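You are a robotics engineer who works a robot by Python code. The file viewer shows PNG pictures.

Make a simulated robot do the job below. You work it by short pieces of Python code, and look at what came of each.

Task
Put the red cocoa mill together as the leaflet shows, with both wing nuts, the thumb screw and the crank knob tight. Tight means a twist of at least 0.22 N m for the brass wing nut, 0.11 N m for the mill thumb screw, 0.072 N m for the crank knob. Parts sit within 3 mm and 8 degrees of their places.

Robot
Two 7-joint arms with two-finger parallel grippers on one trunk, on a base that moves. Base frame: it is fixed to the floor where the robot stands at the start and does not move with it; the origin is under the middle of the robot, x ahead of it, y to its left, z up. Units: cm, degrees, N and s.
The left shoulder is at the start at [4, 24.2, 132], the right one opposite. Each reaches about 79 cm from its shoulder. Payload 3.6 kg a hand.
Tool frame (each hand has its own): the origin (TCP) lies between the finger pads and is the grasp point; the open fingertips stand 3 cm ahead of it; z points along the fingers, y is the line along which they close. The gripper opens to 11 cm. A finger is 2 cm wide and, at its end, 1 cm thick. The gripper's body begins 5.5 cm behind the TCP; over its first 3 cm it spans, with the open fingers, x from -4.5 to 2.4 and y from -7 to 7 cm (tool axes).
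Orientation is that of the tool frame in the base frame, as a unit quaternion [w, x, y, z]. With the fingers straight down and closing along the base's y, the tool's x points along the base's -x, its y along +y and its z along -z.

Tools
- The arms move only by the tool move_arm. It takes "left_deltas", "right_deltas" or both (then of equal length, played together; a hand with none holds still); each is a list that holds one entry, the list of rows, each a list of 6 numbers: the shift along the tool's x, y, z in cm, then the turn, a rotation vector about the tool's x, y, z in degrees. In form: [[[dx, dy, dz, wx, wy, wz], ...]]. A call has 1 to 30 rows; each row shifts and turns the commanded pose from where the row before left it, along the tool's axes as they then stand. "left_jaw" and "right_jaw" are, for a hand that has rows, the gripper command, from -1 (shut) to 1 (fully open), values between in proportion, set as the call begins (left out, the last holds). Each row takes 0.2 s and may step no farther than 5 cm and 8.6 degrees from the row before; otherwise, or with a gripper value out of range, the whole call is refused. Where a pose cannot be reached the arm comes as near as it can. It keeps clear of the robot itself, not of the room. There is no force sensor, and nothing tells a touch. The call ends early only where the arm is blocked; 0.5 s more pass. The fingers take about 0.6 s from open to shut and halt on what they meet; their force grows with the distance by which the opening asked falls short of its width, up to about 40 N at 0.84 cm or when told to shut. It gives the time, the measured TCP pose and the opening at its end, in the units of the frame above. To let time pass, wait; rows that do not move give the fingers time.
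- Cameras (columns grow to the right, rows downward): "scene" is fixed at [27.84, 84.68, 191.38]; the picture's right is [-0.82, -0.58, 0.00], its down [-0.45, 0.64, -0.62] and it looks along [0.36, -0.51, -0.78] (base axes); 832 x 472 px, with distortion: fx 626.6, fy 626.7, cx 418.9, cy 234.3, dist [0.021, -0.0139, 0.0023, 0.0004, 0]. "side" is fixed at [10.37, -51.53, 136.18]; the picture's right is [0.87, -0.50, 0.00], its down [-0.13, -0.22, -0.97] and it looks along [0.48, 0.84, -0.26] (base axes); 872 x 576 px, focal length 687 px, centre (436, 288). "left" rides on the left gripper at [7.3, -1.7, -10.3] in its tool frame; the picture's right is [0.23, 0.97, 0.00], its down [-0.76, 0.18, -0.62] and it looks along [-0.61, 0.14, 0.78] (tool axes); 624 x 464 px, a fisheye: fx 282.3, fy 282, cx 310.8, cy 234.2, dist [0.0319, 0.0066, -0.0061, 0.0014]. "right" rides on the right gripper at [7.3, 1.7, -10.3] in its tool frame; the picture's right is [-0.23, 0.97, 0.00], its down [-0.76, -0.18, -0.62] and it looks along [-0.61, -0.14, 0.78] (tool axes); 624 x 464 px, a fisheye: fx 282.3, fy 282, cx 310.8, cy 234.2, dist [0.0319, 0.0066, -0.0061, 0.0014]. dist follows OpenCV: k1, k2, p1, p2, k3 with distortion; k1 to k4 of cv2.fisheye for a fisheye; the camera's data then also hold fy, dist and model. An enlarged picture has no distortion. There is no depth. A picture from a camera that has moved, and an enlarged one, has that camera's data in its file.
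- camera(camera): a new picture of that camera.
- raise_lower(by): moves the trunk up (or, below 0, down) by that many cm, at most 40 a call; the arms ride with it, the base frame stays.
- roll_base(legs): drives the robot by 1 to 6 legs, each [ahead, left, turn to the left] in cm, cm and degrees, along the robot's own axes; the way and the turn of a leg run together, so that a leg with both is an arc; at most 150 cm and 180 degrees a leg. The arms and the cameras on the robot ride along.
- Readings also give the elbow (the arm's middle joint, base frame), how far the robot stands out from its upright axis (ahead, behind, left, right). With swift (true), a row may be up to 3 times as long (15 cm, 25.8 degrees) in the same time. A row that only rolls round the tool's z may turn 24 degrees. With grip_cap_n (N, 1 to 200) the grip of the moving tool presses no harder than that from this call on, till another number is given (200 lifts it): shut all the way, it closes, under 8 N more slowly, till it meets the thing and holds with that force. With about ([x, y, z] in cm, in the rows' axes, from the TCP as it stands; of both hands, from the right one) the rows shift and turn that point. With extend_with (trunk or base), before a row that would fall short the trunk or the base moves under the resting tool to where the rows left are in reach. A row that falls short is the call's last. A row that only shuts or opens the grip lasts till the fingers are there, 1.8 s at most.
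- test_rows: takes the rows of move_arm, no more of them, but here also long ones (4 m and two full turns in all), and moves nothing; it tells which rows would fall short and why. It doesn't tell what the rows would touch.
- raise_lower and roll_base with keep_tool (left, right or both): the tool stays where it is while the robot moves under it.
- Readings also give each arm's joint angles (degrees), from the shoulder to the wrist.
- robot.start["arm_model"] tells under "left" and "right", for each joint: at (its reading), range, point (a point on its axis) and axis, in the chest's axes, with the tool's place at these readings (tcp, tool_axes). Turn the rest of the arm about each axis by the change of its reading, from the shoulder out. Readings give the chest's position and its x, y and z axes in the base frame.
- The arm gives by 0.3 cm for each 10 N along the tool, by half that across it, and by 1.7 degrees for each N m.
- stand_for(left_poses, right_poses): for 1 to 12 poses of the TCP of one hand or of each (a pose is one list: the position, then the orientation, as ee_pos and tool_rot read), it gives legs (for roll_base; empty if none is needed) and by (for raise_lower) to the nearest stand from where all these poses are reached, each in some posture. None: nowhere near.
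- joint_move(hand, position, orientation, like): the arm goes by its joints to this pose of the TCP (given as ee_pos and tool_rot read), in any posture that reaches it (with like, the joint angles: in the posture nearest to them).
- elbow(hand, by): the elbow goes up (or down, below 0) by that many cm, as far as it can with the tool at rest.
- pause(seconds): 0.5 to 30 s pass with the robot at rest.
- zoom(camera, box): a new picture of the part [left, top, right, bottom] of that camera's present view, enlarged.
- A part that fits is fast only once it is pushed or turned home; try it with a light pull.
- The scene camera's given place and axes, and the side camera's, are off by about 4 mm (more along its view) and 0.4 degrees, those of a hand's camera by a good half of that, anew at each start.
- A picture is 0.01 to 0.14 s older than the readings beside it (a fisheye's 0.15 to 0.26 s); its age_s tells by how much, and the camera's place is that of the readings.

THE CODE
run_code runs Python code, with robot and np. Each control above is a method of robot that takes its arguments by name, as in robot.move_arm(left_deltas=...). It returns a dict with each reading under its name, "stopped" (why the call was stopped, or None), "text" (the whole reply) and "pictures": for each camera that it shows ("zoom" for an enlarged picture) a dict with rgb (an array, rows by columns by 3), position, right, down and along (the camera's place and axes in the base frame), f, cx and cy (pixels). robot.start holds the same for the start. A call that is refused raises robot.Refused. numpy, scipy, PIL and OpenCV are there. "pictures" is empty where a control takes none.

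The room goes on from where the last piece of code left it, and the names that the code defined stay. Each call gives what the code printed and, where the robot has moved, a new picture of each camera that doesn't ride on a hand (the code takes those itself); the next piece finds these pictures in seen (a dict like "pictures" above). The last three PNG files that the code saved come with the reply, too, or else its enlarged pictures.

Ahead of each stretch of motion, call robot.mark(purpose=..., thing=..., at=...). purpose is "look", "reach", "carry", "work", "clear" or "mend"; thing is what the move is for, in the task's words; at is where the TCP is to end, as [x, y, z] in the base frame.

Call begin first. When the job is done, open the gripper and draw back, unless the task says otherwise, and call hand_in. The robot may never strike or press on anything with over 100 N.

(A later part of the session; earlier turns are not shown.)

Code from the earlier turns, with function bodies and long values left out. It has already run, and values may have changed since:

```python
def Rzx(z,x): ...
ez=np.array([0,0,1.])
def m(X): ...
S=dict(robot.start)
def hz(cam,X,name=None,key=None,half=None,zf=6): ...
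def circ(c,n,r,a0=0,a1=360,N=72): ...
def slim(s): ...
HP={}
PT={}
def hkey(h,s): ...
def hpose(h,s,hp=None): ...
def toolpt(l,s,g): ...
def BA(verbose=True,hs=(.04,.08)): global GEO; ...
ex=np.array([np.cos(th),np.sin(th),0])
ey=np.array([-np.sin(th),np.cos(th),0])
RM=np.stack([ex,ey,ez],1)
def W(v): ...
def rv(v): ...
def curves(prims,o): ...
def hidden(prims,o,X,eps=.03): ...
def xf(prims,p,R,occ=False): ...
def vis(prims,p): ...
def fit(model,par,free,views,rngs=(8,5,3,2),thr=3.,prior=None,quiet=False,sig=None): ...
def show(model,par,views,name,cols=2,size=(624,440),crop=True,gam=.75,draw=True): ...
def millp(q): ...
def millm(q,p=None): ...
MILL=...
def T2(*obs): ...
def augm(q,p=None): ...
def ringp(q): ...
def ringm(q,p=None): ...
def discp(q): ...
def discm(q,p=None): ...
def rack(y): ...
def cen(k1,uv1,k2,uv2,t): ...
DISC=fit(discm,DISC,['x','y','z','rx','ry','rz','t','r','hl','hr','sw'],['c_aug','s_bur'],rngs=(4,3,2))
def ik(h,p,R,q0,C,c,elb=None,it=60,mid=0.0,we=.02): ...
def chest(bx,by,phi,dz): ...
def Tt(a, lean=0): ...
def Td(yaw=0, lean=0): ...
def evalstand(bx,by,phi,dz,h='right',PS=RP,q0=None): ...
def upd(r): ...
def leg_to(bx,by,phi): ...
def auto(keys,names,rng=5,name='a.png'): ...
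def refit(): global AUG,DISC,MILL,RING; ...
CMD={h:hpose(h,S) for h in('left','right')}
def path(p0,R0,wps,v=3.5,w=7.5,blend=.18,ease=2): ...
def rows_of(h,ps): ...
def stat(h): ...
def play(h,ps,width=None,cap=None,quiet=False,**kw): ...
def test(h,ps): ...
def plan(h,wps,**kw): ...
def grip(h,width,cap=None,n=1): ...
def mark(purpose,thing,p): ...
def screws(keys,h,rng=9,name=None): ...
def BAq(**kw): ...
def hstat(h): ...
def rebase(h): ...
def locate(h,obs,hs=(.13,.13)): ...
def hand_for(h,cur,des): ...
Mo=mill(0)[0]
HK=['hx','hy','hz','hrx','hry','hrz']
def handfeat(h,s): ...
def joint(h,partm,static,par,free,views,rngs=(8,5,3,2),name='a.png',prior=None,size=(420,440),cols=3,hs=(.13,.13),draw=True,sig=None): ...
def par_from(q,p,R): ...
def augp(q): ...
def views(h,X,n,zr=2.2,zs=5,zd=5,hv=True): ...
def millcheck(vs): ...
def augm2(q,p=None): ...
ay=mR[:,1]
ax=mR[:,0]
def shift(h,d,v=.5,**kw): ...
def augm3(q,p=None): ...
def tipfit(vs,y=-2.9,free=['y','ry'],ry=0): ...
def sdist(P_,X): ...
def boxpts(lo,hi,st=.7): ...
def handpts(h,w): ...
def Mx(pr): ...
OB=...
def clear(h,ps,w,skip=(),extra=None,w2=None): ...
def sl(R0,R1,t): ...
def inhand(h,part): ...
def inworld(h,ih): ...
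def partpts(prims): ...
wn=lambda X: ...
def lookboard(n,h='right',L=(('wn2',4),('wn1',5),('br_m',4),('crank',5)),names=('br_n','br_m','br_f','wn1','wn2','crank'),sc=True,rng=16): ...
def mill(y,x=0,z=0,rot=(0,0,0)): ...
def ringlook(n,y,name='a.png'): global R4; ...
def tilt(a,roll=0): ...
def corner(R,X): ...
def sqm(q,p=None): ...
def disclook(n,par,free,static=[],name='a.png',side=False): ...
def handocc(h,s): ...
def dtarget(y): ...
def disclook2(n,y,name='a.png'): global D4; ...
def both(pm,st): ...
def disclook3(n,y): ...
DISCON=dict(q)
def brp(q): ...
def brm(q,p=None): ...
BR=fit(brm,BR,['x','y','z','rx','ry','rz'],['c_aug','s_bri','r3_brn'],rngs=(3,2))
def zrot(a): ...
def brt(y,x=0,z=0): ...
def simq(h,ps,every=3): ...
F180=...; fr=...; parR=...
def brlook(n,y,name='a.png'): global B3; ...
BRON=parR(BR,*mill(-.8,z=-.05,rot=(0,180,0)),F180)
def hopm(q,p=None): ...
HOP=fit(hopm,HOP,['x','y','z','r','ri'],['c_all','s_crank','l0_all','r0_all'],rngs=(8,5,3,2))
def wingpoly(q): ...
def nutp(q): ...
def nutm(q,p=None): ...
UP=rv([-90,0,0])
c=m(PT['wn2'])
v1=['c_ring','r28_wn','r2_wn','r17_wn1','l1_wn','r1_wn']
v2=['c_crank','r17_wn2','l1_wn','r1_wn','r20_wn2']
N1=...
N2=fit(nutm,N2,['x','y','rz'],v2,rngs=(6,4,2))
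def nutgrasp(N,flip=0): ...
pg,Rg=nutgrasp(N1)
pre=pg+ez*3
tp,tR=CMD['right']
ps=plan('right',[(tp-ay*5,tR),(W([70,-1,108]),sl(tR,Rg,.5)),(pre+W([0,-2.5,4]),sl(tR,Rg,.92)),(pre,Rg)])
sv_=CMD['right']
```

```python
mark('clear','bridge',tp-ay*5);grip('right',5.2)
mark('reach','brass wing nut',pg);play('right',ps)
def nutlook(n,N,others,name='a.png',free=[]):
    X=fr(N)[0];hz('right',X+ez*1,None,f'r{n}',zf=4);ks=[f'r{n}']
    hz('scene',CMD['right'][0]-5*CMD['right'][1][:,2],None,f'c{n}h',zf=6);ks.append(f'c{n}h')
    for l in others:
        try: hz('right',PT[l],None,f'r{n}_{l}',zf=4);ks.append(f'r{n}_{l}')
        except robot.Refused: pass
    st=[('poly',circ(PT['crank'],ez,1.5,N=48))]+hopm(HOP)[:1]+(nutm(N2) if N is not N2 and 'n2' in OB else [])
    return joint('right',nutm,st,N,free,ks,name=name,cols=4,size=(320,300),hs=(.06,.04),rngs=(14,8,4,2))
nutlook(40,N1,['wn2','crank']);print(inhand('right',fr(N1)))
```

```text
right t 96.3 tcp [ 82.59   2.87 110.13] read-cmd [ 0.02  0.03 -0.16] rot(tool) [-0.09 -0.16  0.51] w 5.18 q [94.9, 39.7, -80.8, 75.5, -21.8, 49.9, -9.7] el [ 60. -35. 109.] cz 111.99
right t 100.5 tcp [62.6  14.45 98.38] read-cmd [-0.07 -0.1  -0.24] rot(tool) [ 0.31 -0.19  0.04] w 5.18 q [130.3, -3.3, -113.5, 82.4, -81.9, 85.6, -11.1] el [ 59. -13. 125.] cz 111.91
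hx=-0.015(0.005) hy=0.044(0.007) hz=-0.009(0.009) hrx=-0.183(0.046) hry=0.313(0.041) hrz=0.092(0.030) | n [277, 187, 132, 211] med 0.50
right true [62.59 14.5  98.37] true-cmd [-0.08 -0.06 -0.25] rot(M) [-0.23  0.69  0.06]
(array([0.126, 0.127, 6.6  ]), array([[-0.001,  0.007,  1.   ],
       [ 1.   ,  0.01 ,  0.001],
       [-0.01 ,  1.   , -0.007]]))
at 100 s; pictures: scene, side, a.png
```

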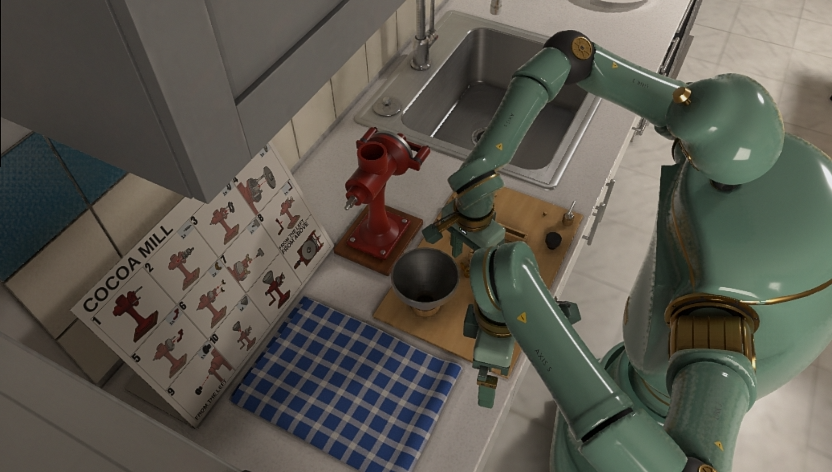

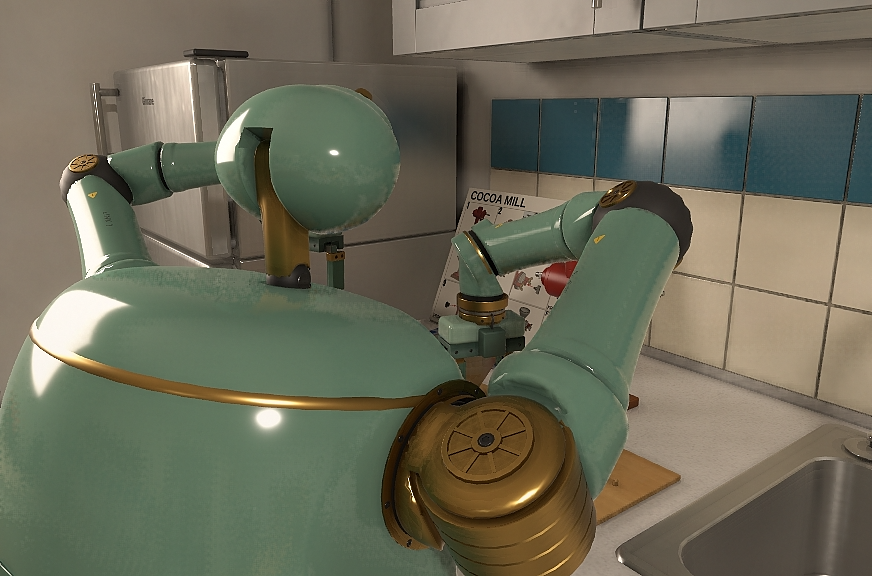

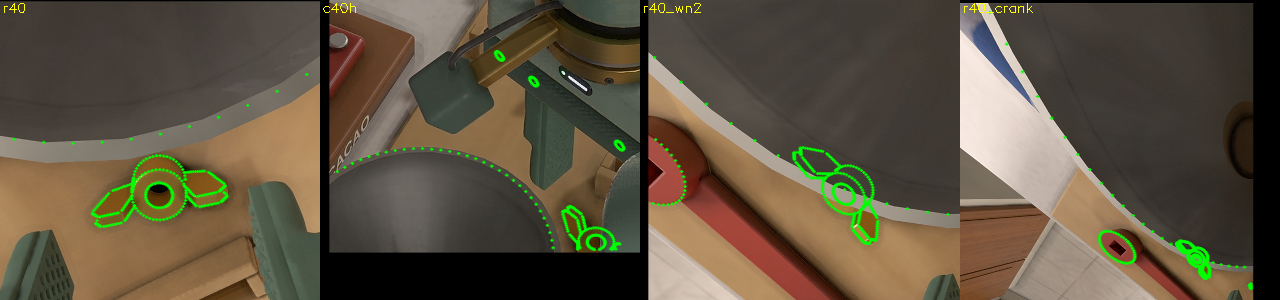

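```python
def nutlook(n,N,others,name='a.png',free=[]):
    X=fr(N)[0];hz('right',X+ez*1,None,f'r{n}',zf=4);ks=[f'r{n}']
    hz('scene',CMD['right'][0]-5*CMD['right'][1][:,2],None,f'c{n}h',zf=6);ks.append(f'c{n}h')
    for l in others:
        try: hz('right',PT[l],None,f'r{n}_{l}',zf=4);ks.append(f'r{n}_{l}')
        except robot.Refused: pass
    st=[('poly',circ(PT['crank'],ez,1.5,N=48))]+[('cyl',W([67.13,24.23,100.9]),W([67.13,24.23,101.13]),6.05,'')]
    return joint('right',nutm,st,N,free,ks,name=name,cols=4,size=(320,300),hs=(.06,.04),rngs=(14,8,4,2))
HP.pop(hkey('right',S));nutlook(40,N1,['crank'],name=None)
rebase('right')
play('right',plan('right',[(pg,Rg)],v=1.0))
nutlook(41,N1,['crank']);print(inhand('right',fr(N1)))
```

```text
hx=-0.002(0.005) hy=0.072(0.015) hz=-0.007(0.025) hrx=-0.479(0.056) hry=0.472(0.081) hrz=0.103(0.068) | n [271, 195, 60] med 0.48
right true [62.61 14.52 98.37] true-cmd [-0.06 -0.03 -0.25] rot(M) [-0.5   0.88  0.07]
right t 101.9 tcp [62.58 14.47 95.76] read-cmd [-0.1  -0.08  0.14] rot(tool) [-0.37  0.44 -0.05] w 5.18 q [127.9, -3.3, -114.7, 84.2, -83.9, 81.6, -7.4] el [ 59. -13. 123.] cz 111.91
hx=0.128(0.004) hy=0.110(0.009) hz=0.006(0.013) hrx=0.031(0.060) hry=0.002(0.038) hrz=0.191(0.061) | n [144, 223, 95] med 0.43
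right true [62.72 14.57 95.77] true-cmd [0.04 0.01 0.15] rot(M) [ 0.34 -0.49  0.24]
(array([-0.06 , -0.062,  3.995]), array([[-0.004, -0.008,  1.   ],
       [ 1.   , -0.006,  0.004],
       [ 0.006,  1.   ,  0.008]]))
at 102 s; pictures: scene, side, a.png
```

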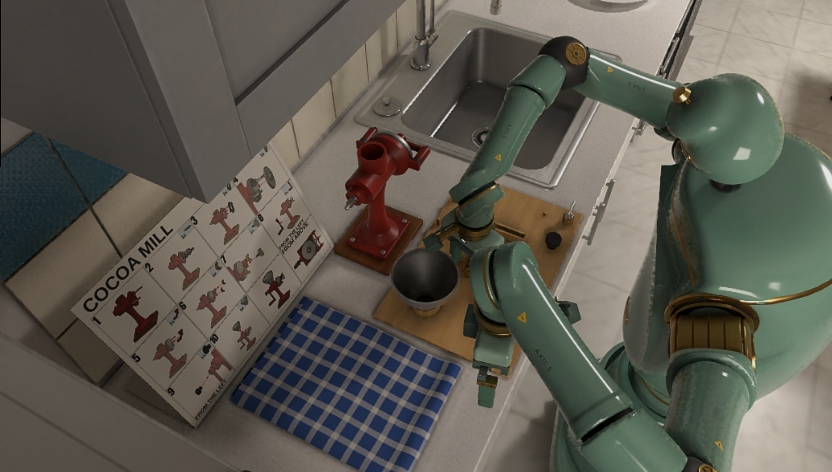

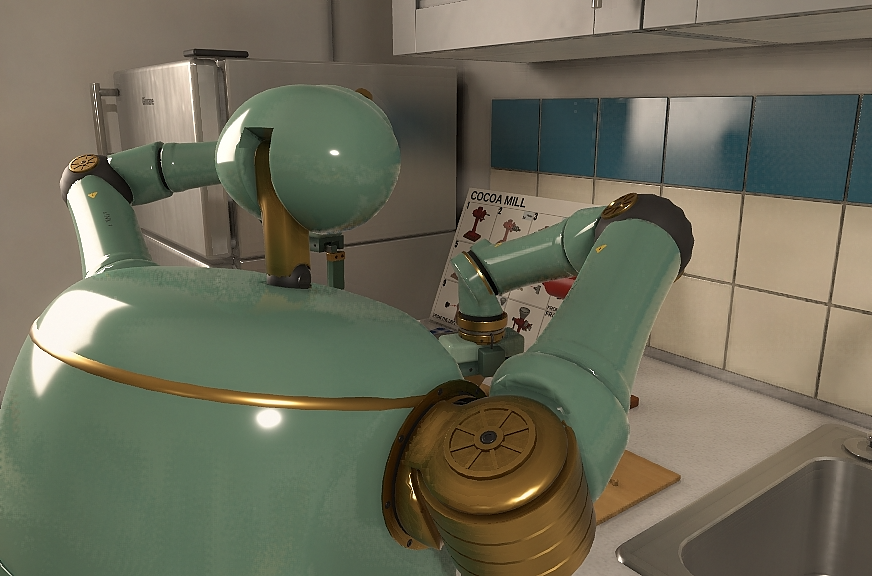

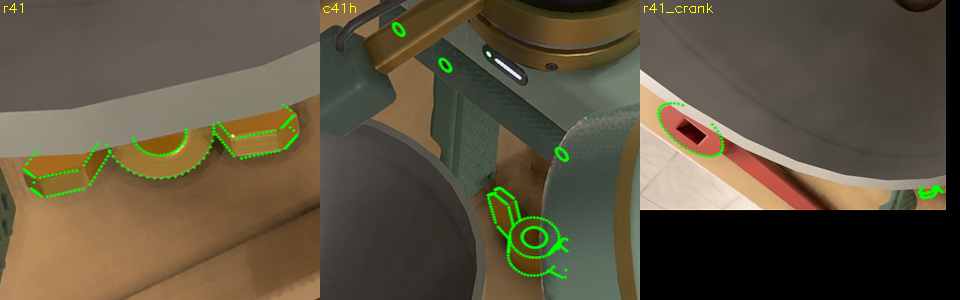

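```python
tp,tR=CMD['right'];tR2=rv(W([-.25,.35,-.15]))@tR
tp2=tp+tR@np.array([-.04,-.04,.15])
play('right',[(tp2,tR2)],quiet=True)
grip('right',0,cap=25,n=1)
mark('carry','brass wing nut',mill(-9.2,x=5.6)[0]);del OB['n1']
shift('right',ez*3,v=1.2)
def inhandfit(h,pm,q,n,free=['x','y','z','rx','ry','rz'],prior=None,name='a.png',zf=5,extra=[],rngs=(12,8,4,2)):
    """q: part in tool frame (local y along tool z)"""
    tp,tR=hpose(h,S);hz(h,tp+tR@np.array([q['x'],q['y'],q['z']-1]),None,f'{h[0]}{n}i',zf=zf)
    def model(q,p):
        tp,tR=hpose(h,p['S']);return xf(pm(q),tp+tR@np.array([q['x'],q['y'],q['z']]),tR@rv([q['rx'],q['ry'],q['rz']])@q['base'])
    q=fit(model,q,free,[f'{h[0]}{n}i']+extra,rngs=rngs,prior=prior)
    if name: show(model,q,[f'{h[0]}{n}i']+extra,name,cols=3,size=(420,340))
    return q
def ih(q): return np.array([q['x'],q['y'],q['z']]),rv([q['rx'],q['ry'],q['rz']])@q['base']
TIPB=np.array([[0,0,1.],[1,0,0],[0,1,0]])
NI=dict(N1,x=0,y=0,z=3.85,rx=0,ry=0,rz=0,base=TIPB)
NI=inhandfit('right',nutp,NI,42,prior=dict(z=.05,x=.1))
```

```text
right t 103.4 tcp [62.77 14.35 95.47] read-cmd [ 0.15 -0.18  0.  ] rot(tool) [-0.57  0.54 -0.11] w 4.09 q [127.6, -3.4, -114.8, 84.2, -84.0, 81.5, -7.4] el [ 59. -13. 124.] cz 111.91
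right t 104.6 tcp [62.51 14.39 98.44] read-cmd [-0.11 -0.13 -0.03] rot(tool) [-0.57  0.54 -0.11] w 4.09 q [130.6, -2.8, -113.2, 83.6, -82.5, 84.9, -9.9] el [ 58. -13. 125.] cz 111.92
x=0.048(0.011) y=-0.034(0.006) z=3.685(0.022) rx=1.237(0.244) ry=-1.483(0.244) rz=-0.185(0.163) | n [261] med 0.77
at 105 s; pictures: scene, side, a.png
```

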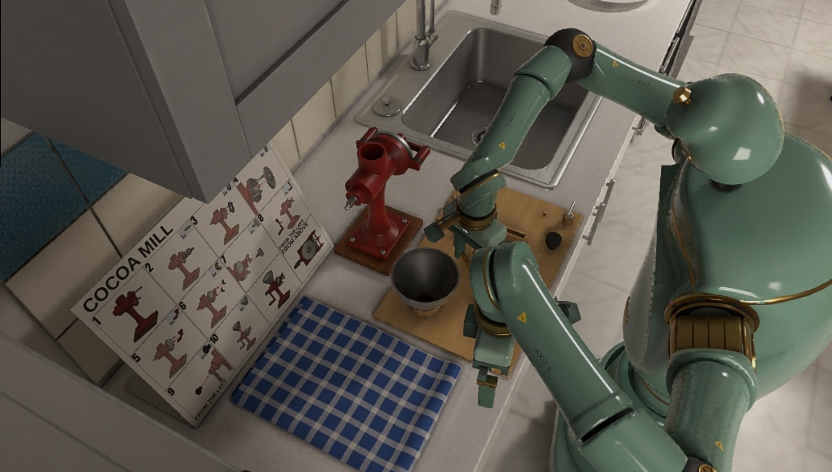

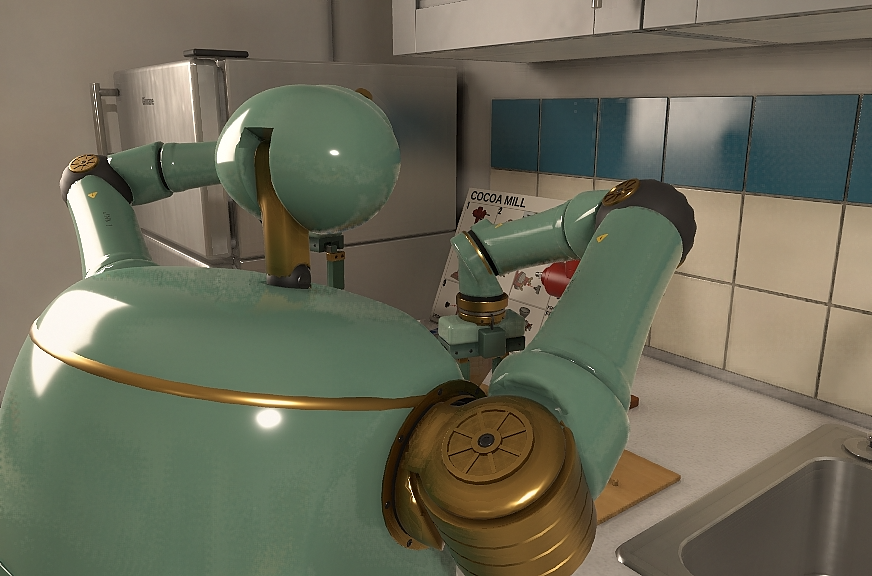

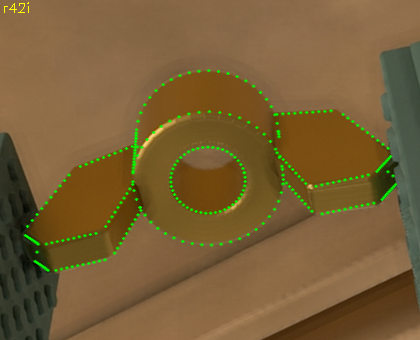

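```python
def scR(roll): return mill(0)[1]@rv([0,roll,0])@Rzx([0,1,0],[0,0,1])
def scP(x,y,roll,zn): return mill(y-zn,x=x)[0],scR(roll)
ROLL0=-52
tp,tR=scP(5.6,-5.7,ROLL0,3.75);p0,R0=CMD['right']
Rm=Tt(45)
ps=plan('right',[(p0+W([0,-2,5]),R0),(W([70,-2,108]),Rm),(tp-ay*3-ax*4,sl(Rm,tR,.9)),(tp,tR)],v=3,w=8)
NPTS=partpts(nutp(N1))@ih(NI)[1].T+ih(NI)[0]
clear('right',ps,4.1,extra=NPTS);simq('right',ps,5)
if test('right',ps):
    play('right',ps)
    def STATIC(): return millm(MILL)+xf(discp(DISC)[:2],*fr(DISCON))+brm(BRON)+xf([('cyl',(0,-.8,0),(0,0,0),4.3)],*mill(0),True)
    X=mill(-6,x=5.6)[0]
    hz('scene',X,None,'c43',zf=6);hz('side',X,None,'s43',zf=6);hz('right',X,None,'r43',zf=4);hz('right',mill(-4)[0],None,'r43m',zf=1.8)
    def nutin(q,p=None):
        tp,tR=hpose('right',S);d=np.array([q.get(k,0) for k in HK]);a,B=ih(q);D=rv(d[3:])
        return xf(nutp(q),tp+d[:3]+D@tR@a,D@tR@B)
    NI=joint('right',nutin,STATIC(),NI,['x','y','z','rx','ry','rz'],['c43','s43','r43','r43m'],cols=4,size=(320,340),hs=(.06,.04),rngs=(12,8,4,2),prior=dict(x=.02,y=.02,z=.03,rx=.3,ry=.3,rz=.3))
    def relp(p,R,x=0):
        mp,mR=mill(0,x=x);a=mR.T@R[:,1];print('seat',(mR.T@(p-mp)).round(3),'axis tilt x,z (deg)',np.degrees(a[[0,2]]).round(2))
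    relp(*inworld('right',ih(NI)),5.6)
```

```text
clearance {'board': (3.44, 0), 'mill': (0.65, 19), 'racks': (2.97, 0), 'hopper': (3.46, 0), 'bridge': (1.57, 19)} of 20
0 [ 131.   -3. -113.   82.  -82.   87.  -12.] 0.0 [ 58. -13. 125.]
5 [ 133.   27. -106.  103.  -82.   72.  -19.] 0.0 [ 59. -30. 126.]
10 [117.  53. -94. 105. -69.  55. -59.] 0.0 [ 57. -42. 116.]
15 [  92.   49.  -71.   83.  -48.   54. -120.] 0.0 [ 58. -40. 108.]
19 [  90.   31.  -64.   52.  -45.   72. -153.] 0.0 [ 62. -31. 107.]
20 rows: every row is in reach
right t 108.9 tcp [ 88.15  -0.75 110.28] read-cmd [-0.02 -0.09  0.36] rot(tool) [-0.14  0.51 -0.68] w 4.09 q [89.8, 31.3, -63.8, 52.5, -45.0, 72.7, -153.2] el [ 62. -31. 107.] cz 112.11
x=0.071(0.006) y=-0.027(0.004) z=3.675(0.008) rx=1.703(0.181) ry=-1.049(0.216) rz=0.410(0.164) hx=-0.124(0.004) hy=0.125(0.007) hz=-0.171(0.004) hrx=-0.526(0.029) hry=0.306(0.047) hrz=0.390(0.044) | n [627, 896, 376, 894] med 0.58
right true [ 88.04  -0.61 110.11] true-cmd [-0.12  0.05  0.19] rot(M) [-0.05 -0.31  0.7 ]
seat [-0.241 -5.729  0.208] axis tilt x,z (deg) [-0.92 -2.04]
at 109 s; pictures: scene, side, a.png
```

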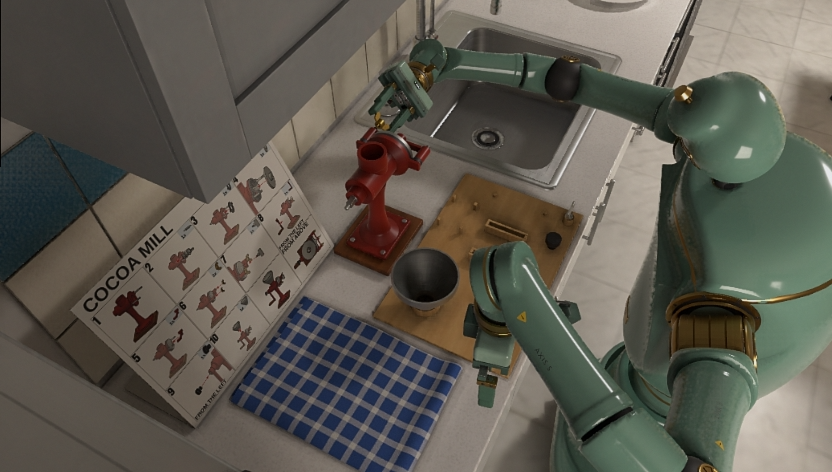

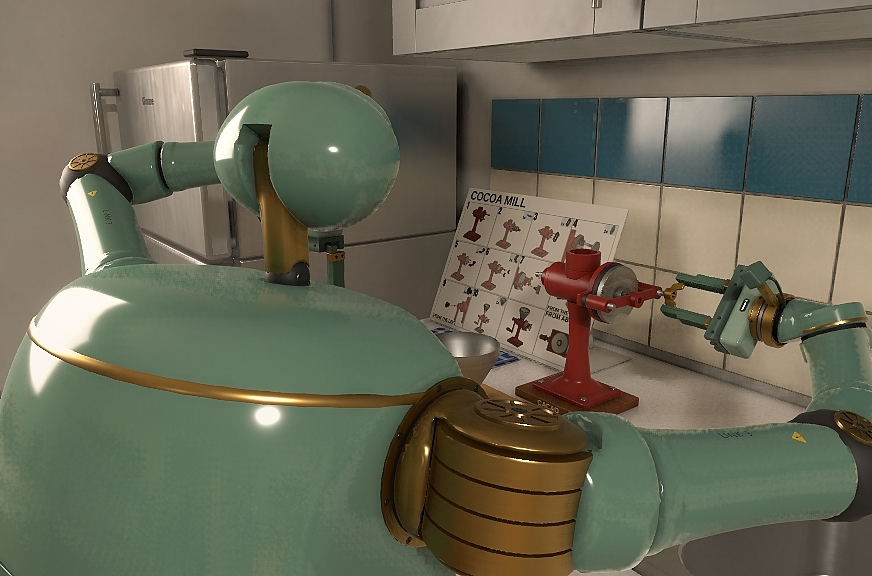

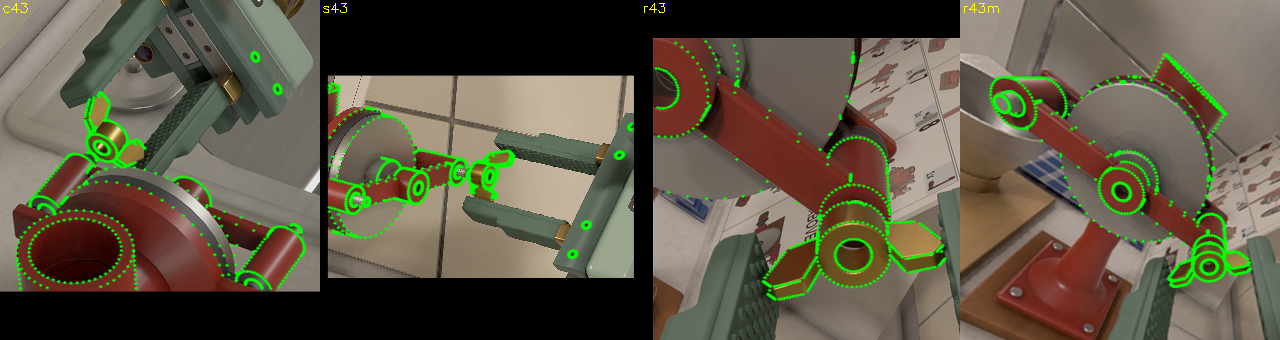

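```python
rebase('right')
def scPose(x,y,roll,off,dx=0,dz=0):
    R=scR(roll);return mill(y,x=x+dx,z=dz)[0]-R@np.array(off),R
OFF=ih(NI)[0]
ROLL0=-62
play('right',plan('right',[scPose(5.6,-5.25,ROLL0,OFF)],v=.3,ease=1))
def nutw(n,x,y,roll,base=TIPB,name='a.png',free=['x','y','z','rx','ry','rz'],rngs=(10,6,3,2),prior=dict(rx=1.5,rz=1.5),take=True):
    X=mill(y-.8,x=x)[0]
    if take: hz('scene',X,None,f'c{n}',zf=6);hz('side',X,None,f's{n}',zf=6)
    B=RM.T@scR(roll)@base
    q=parR(N1,mill(y,x=x)[0],RM@B,B);md=both(nutm,STATIC())
    q=fit(md,q,free,[f'c{n}',f's{n}'],rngs=rngs,prior=prior,quiet=True);relp(*fr(q),x);print('roll',round(roll+q['ry'],1))
    if name: show(md,q,[f'c{n}',f's{n}'],name,size=(420,340))
    return q
q=nutw(44,5.6,-5.25,ROLL0)
```

```text
right t 109.8 tcp [ 88.21  -0.29 110.07] read-cmd [-0.03 -0.15  0.16] rot(tool) [-0.6  -0.26 -0.19] w 4.09 q [88.8, 30.6, -62.1, 52.8, -46.5, 71.2, -161.7] el [ 62. -31. 107.] cz 112.11
seat [ 0.127 -5.277 -0.055] axis tilt x,z (deg) [ 0.28 -1.33]
roll -61.3
at 110 s; pictures: scene, side, a.png
```

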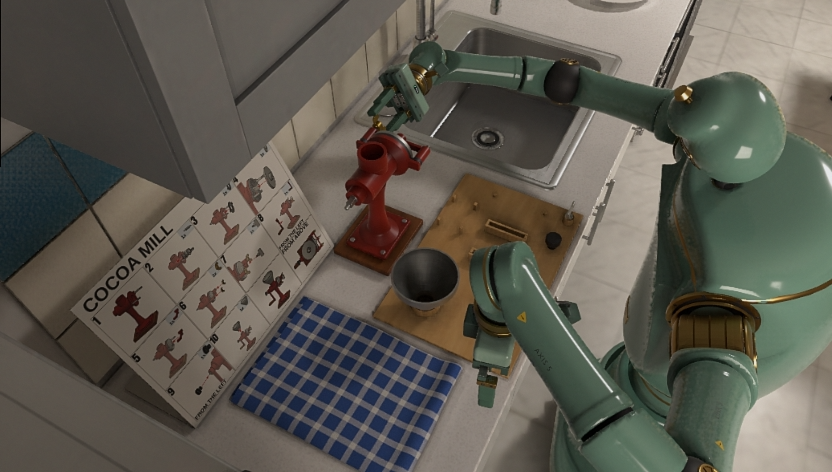

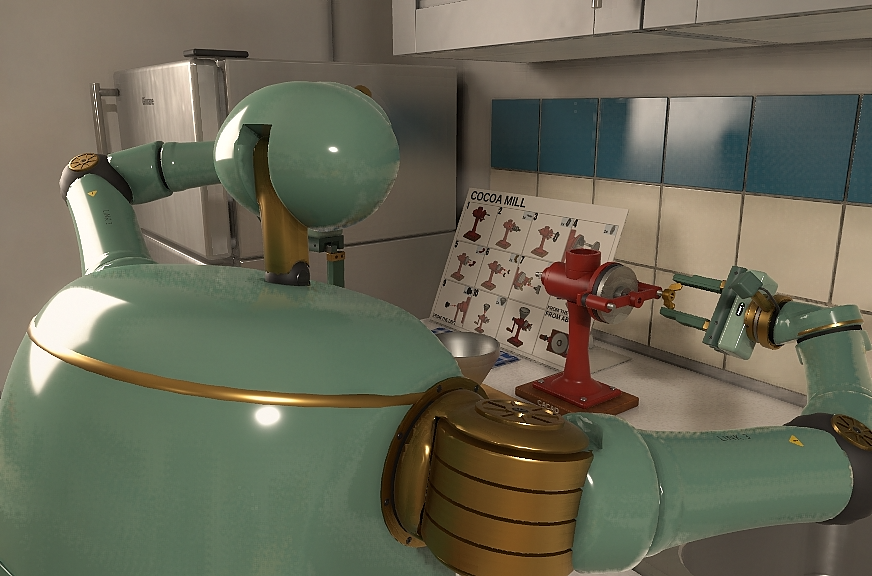

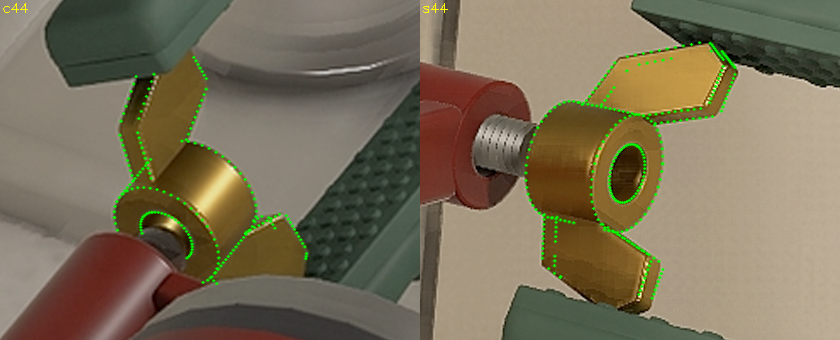

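```python
mark('work','brass wing nut',mill(-7.9,x=5.6)[0])
DX,DZ=-.09,.045
play('right',[scPose(5.6,y,ROLL0,OFF,DX,DZ) for y in(-5.25,-5.15,-5.03,-4.92)])
q=nutw(45,5.6,-5.0,ROLL0)
```

```text
right t 110.8 tcp [ 88.26  -0.   109.96] read-cmd [ 0.11 -0.2   0.01] rot(tool) [-0.6  -0.26 -0.19] w 4.09 q [88.7, 30.4, -62.0, 53.0, -46.5, 70.8, -161.4] el [ 62. -31. 107.] cz 112.11
seat [ 0.071 -5.057  0.021] axis tilt x,z (deg) [ 0.22 -1.28]
roll -61.9
at 111 s; pictures: scene, side, a.png
```

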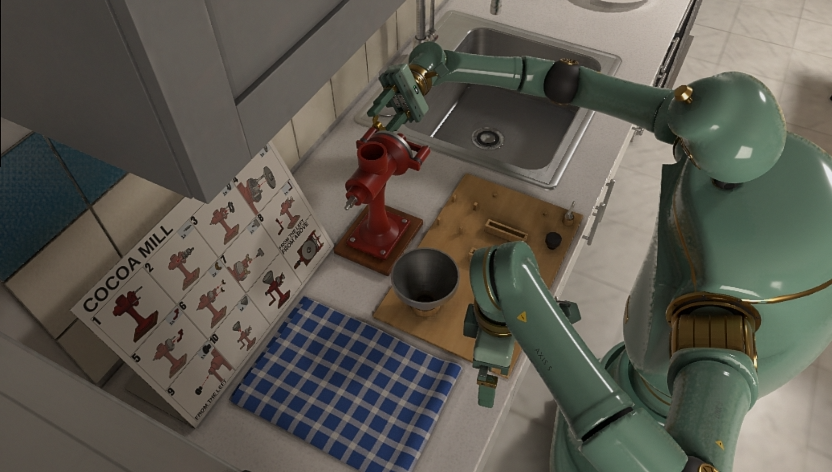

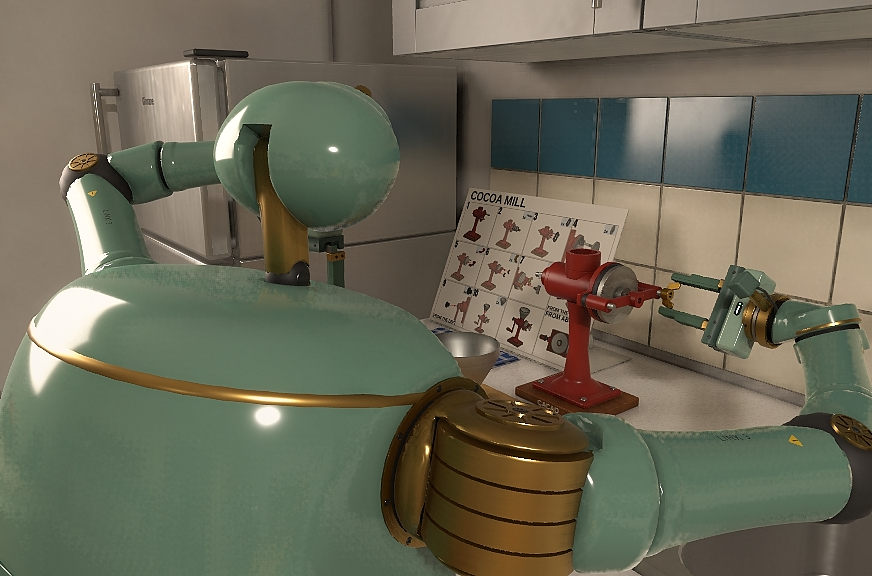

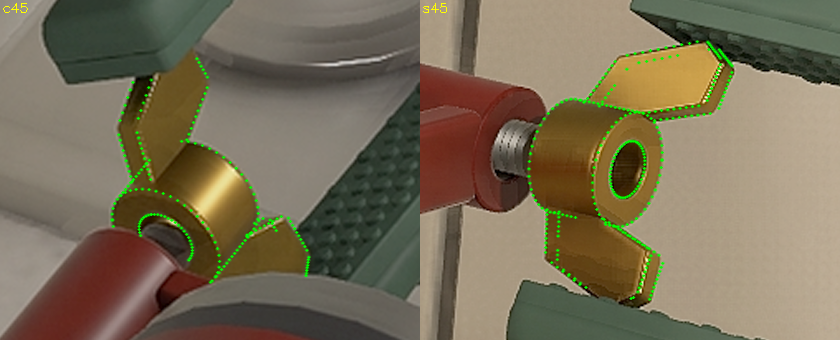

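```python
DX,DZ=-.15,.03
def turn(x,y0,y1,r0,r1,off,dx,dz,step=8.3):
    n=max(1,int(np.ceil(abs(r1-r0)/step)));return [scPose(x,y0+(y1-y0)*i/n,r0+(r1-r0)*i/n,off,dx,dz) for i in range(1,n+1)]
ps=[scPose(5.6,-4.92,ROLL0,OFF,DX,DZ)]+turn(5.6,-4.92,-4.84,ROLL0,ROLL0+180,OFF,DX,DZ)
play('right',ps)
q=nutw(46,5.6,-5.0,ROLL0+180)
```

```text
right t 115.8 tcp [ 87.9    0.09 109.96] read-cmd [-0.03 -0.19  0.  ] rot(tool) [ 0.62  0.42 -0.5 ] w 4.09 q [101.2, 33.5, -91.7, 54.2, -15.7, 66.9, 6.3] el [ 62. -32. 111.] cz 112.14
seat [-0.046 -5.025  0.059] axis tilt x,z (deg) [0.59 1.55]
roll 117.3
at 116 s; pictures: scene, side, a.png
```

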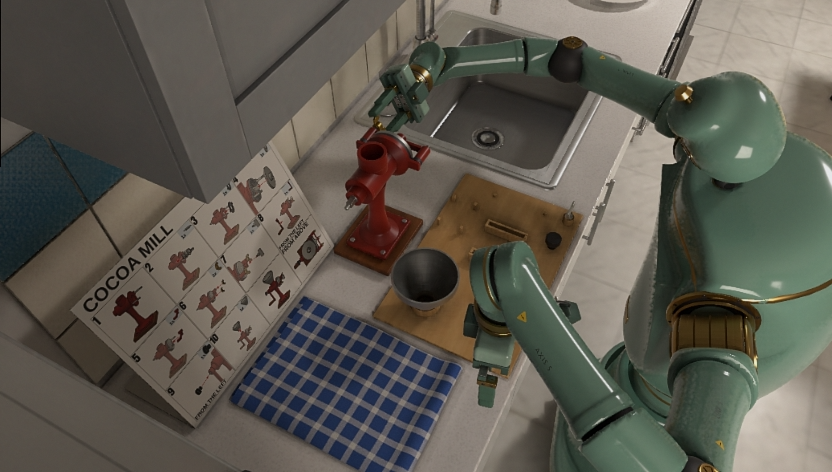

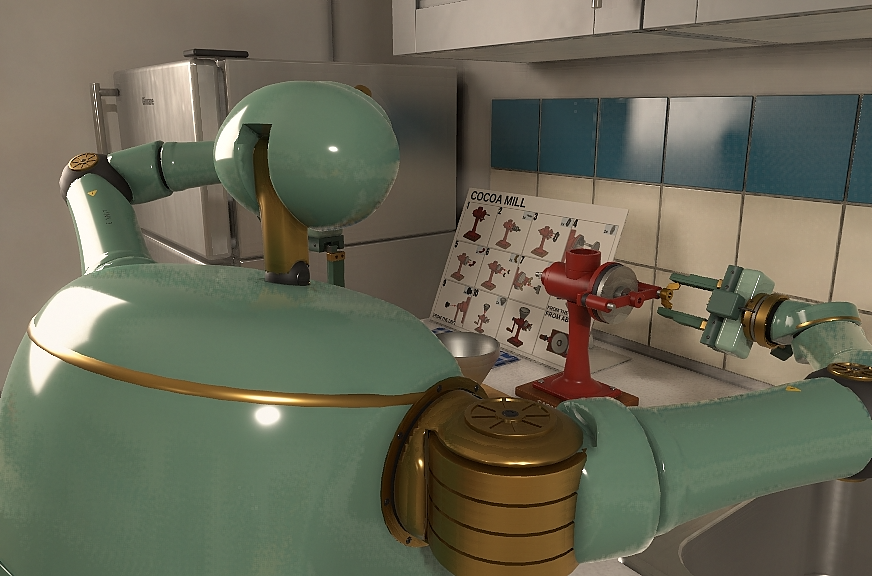

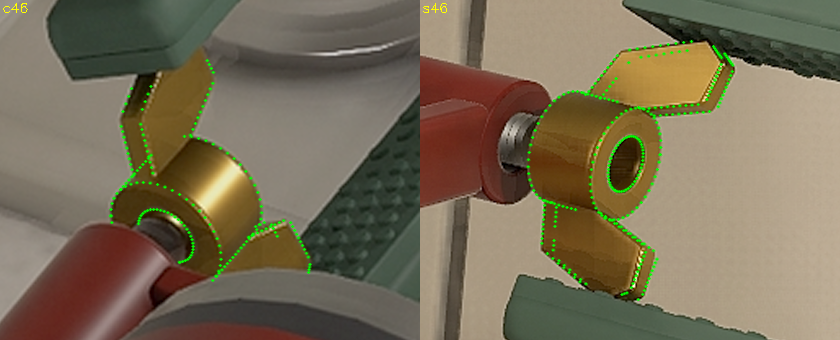

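```python
DX,DZ=-.12,0.0
play('right',turn(5.6,-4.84,-4.78,ROLL0+180,ROLL0+335,OFF,DX,DZ))
q=nutw(47,5.6,-4.98,ROLL0+335)
```

```text
right t 120.0 tcp [ 88.17   0.08 110.01] read-cmd [ 0.06 -0.26  0.07] rot(tool) [-0.29 -0.77 -0.29] w 4.09 q [116.8, 28.8, -127.9, 54.1, 18.1, 73.3, 143.8] el [ 62. -30. 117.] cz 111.83
seat [ 0.037 -4.981  0.017] axis tilt x,z (deg) [ 0.3  -1.07]
roll 272.7
at 120 s; pictures: scene, side, a.png
```

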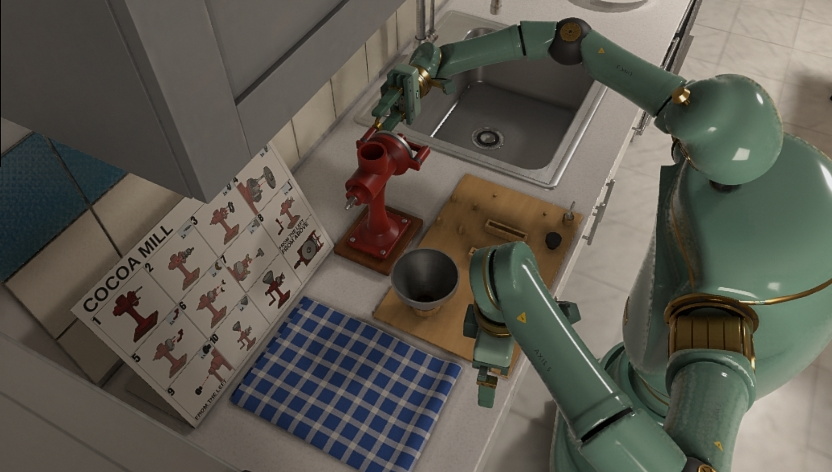

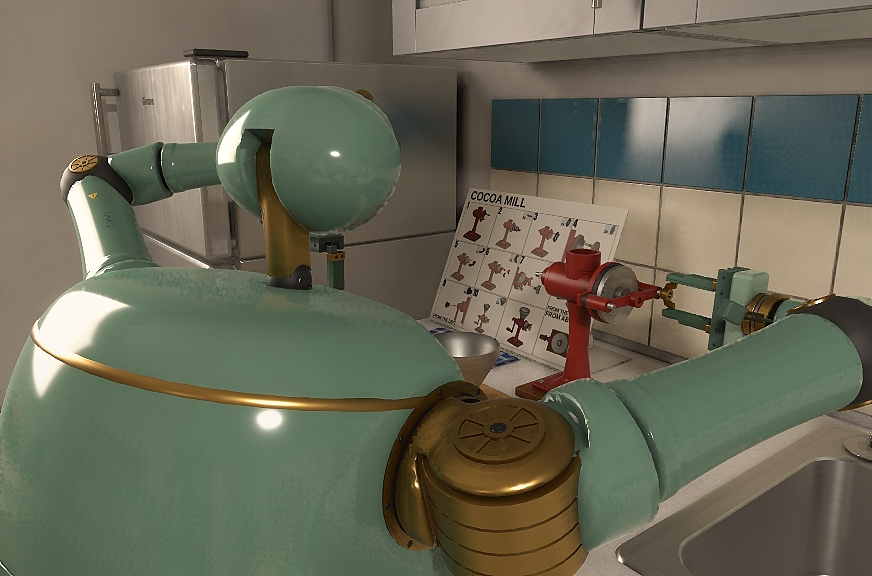

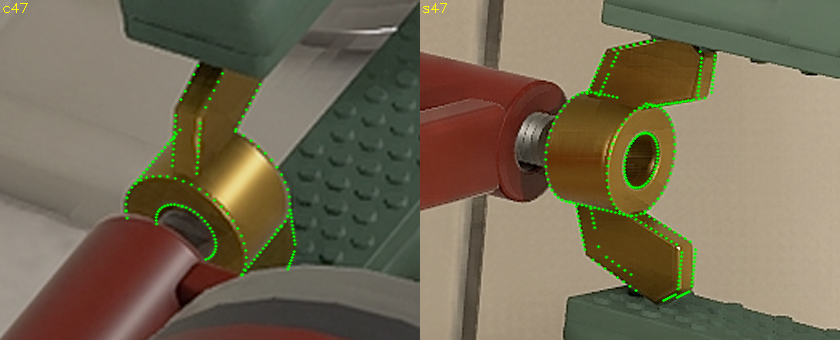

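```python
play('right',turn(5.6,-4.78,-4.78,ROLL0+335,ROLL0+360,OFF,DX,DZ)+[scPose(5.6,y,ROLL0+360,OFF,DX,DZ) for y in(-4.9,-5.05,-5.18)])
q=nutw(48,5.6,-5.0,ROLL0+360)
```

```text
right t 121.6 tcp [ 88.09  -0.38 110.03] read-cmd [-0.02 -0.32  0.12] rot(tool) [-0.66 -0.25 -0.53] w 4.09 q [118.1, 27.9, -132.4, 53.8, 21.5, 75.8, 166.1] el [ 62. -30. 117.] cz 111.84
seat [-0.083 -5.236  0.097] axis tilt x,z (deg) [ 0.08 -0.68]
roll 297.9
at 122 s; pictures: scene, side, a.png
```

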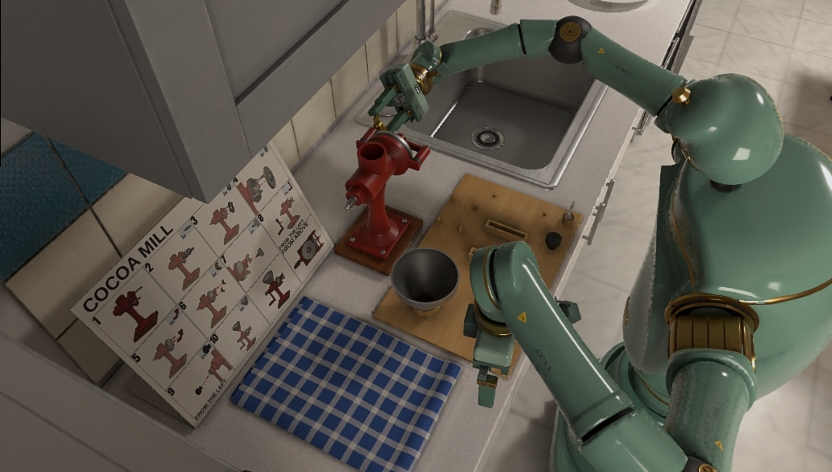

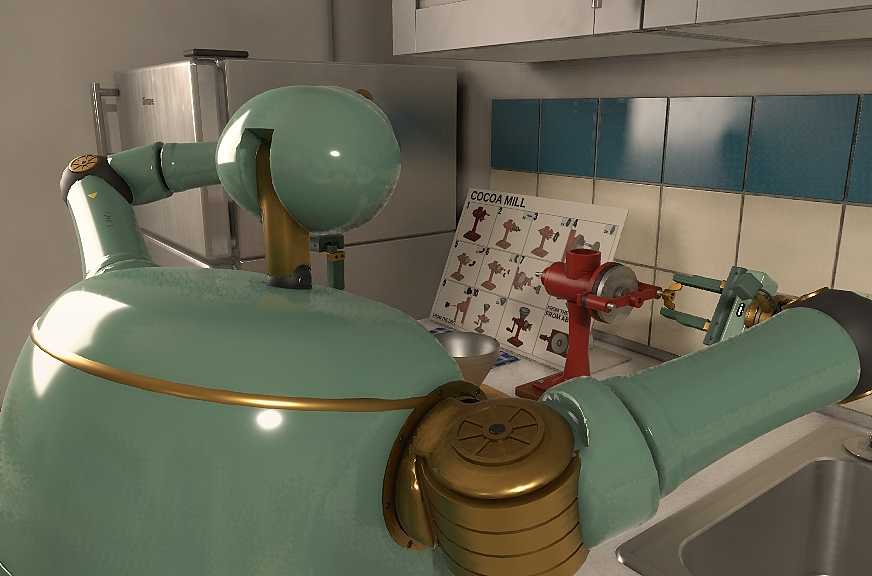

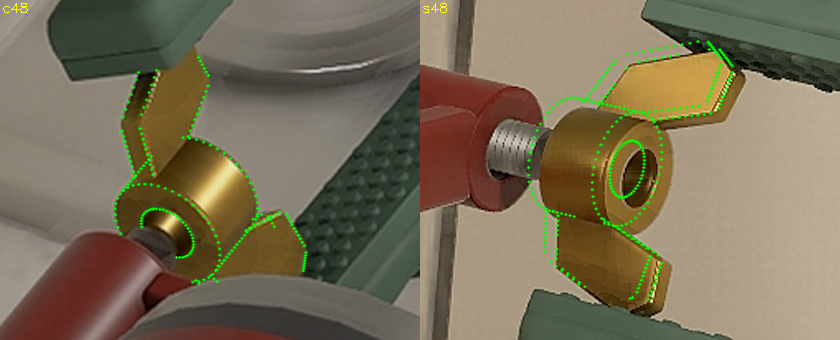

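```python
q=nutw(48,5.6,-5.3,ROLL0+360,take=False,name=None)
def roll(h,ang,step=22,**kw):
    p,R=CMD[h];n=int(np.ceil(abs(ang)/step))+1;wt=np.ones(n);wt[0]=wt[-1]=.5
    if n==1: wt=np.ones(1)
    a=np.cumsum(wt)/wt.sum()*ang;d=np.diff(np.r_[0,a])
    args={h+'_deltas':[[[0,0,0,0,0,float(x)] for x in d]]}
    if kw.get('width') is not None: args[h+'_jaw']=float(np.clip(2*kw['width']/11-1,-1,1))
    if kw.get('cap') is not None: args['grip_cap_n']=kw['cap']
    r=upd(robot.move_arm(**args));CMD[h]=(p,R@rv([0,0,ang]))
    if r.get('stopped'): print(r['text'])
    if not kw.get('quiet'): stat(h)
    return r
mark('mend','brass wing nut',mill(-8.4,x=5.6)[0])
roll('right',-360)
q=nutw(49,5.6,-5.25,ROLL0)
```

```text
seat [ 0.006 -5.38  -0.031] axis tilt x,z (deg) [ 0.02 -1.15]
roll 297.8
right t 125.7 tcp [ 88.06  -0.35 110.04] read-cmd [-0.06 -0.28  0.13] rot(tool) [-0.52 -0.03 -0.43] w 4.09 q [88.6, 31.0, -61.6, 53.5, -46.9, 71.3, -161.5] el [ 61. -31. 106.] cz 112.08
seat [-0.014 -5.371 -0.048] axis tilt x,z (deg) [-0.07 -1.06]
roll -62.0
at 126 s; pictures: scene, side, a.png
```

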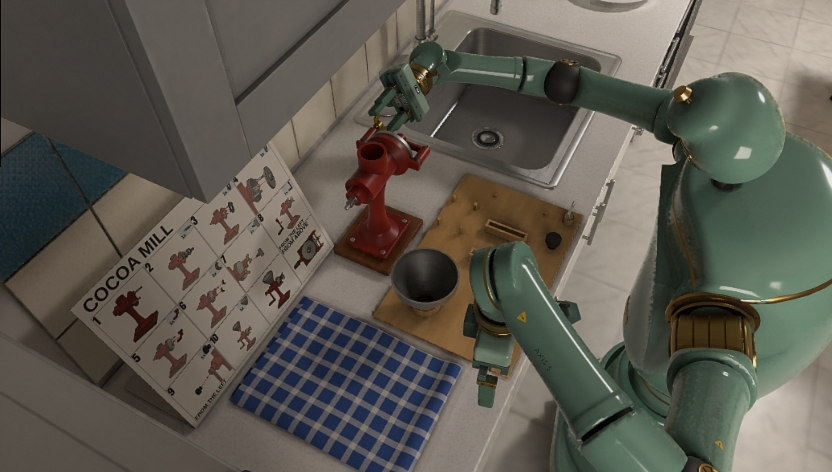

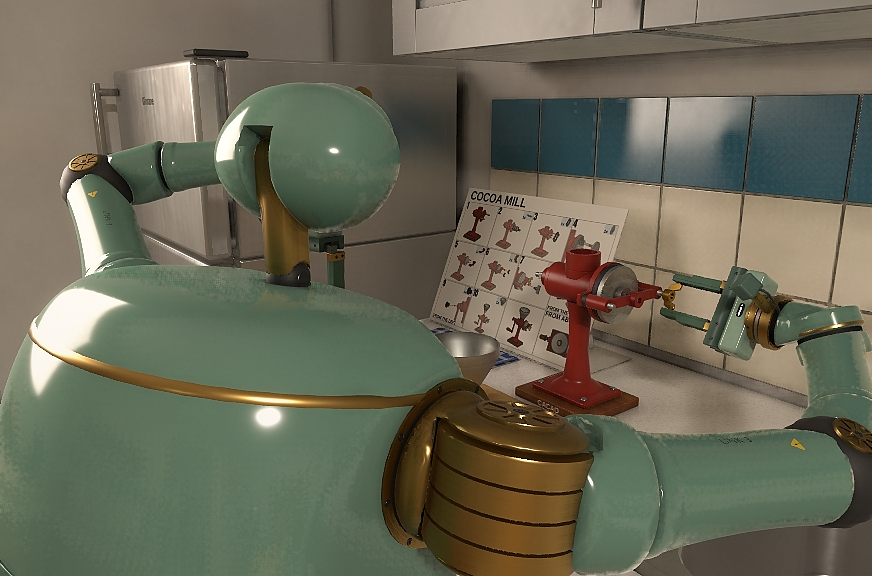

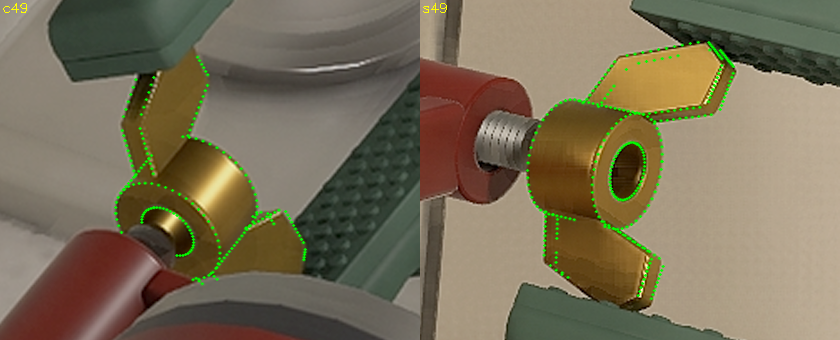

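```python
DX,DZ=-.11,.025
mark('work','brass wing nut',mill(-7.9,x=5.6)[0])
play('right',[scPose(5.6,y,ROLL0,OFF,DX,DZ) for y in(-5.05,-4.9,-4.75,-4.6,-4.48)])
q=nutw(50,5.6,-4.8,ROLL0,rngs=(14,8,4,2))
```

```text
right t 126.9 tcp [ 88.21   0.3  109.85] read-cmd [ 0.09 -0.34 -0.08] rot(tool) [-0.53 -0.02 -0.27] w 4.09 q [88.8, 29.9, -61.7, 52.7, -47.0, 71.2, -161.3] el [ 62. -30. 106.] cz 112.08
seat [-0.007 -4.686  0.001] axis tilt x,z (deg) [-0.06 -0.25]
roll -61.8
at 127 s; pictures: scene, side, a.png
```

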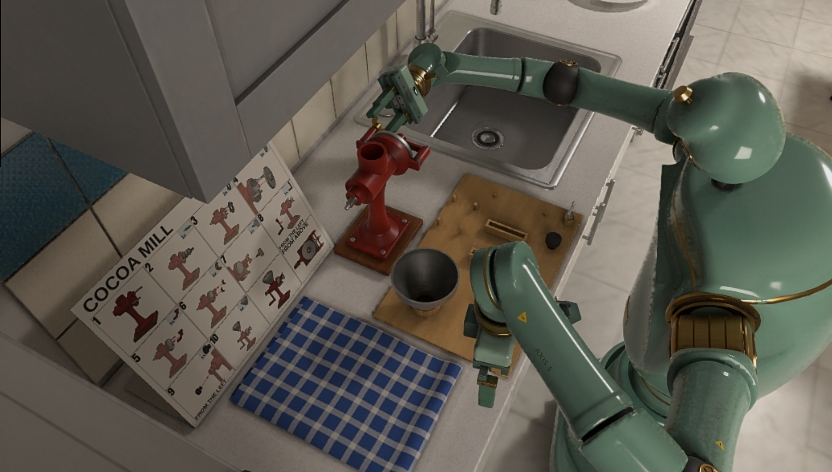

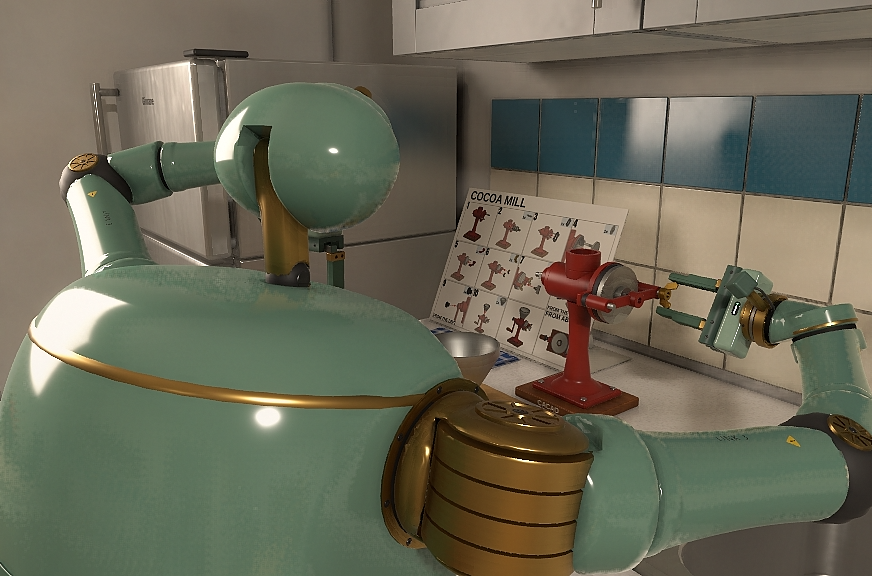

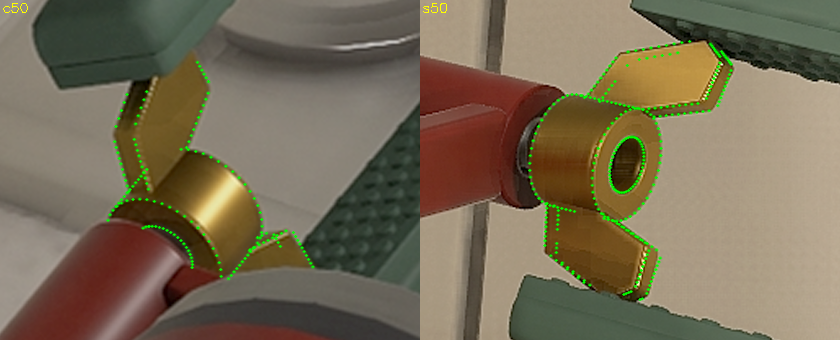

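```python
play('right',[scPose(5.6,y,ROLL0,OFF,DX,DZ) for y in(-4.36,-4.23)])
q=nutw(51,5.6,-4.55,ROLL0,rngs=(10,6,4,2))
```

```text
right t 127.5 tcp [ 88.21   0.3  109.85] read-cmd [ 0.09 -0.59 -0.08] rot(tool) [-0.56 -0.1  -0.19] w 4.09 q [88.8, 29.8, -61.7, 52.6, -47.1, 71.1, -161.3] el [ 62. -30. 106.] cz 111.93
seat [-0.003 -4.683 -0.   ] axis tilt x,z (deg) [-0.09 -0.36]
roll -61.9
at 128 s; pictures: scene, side, a.png
```

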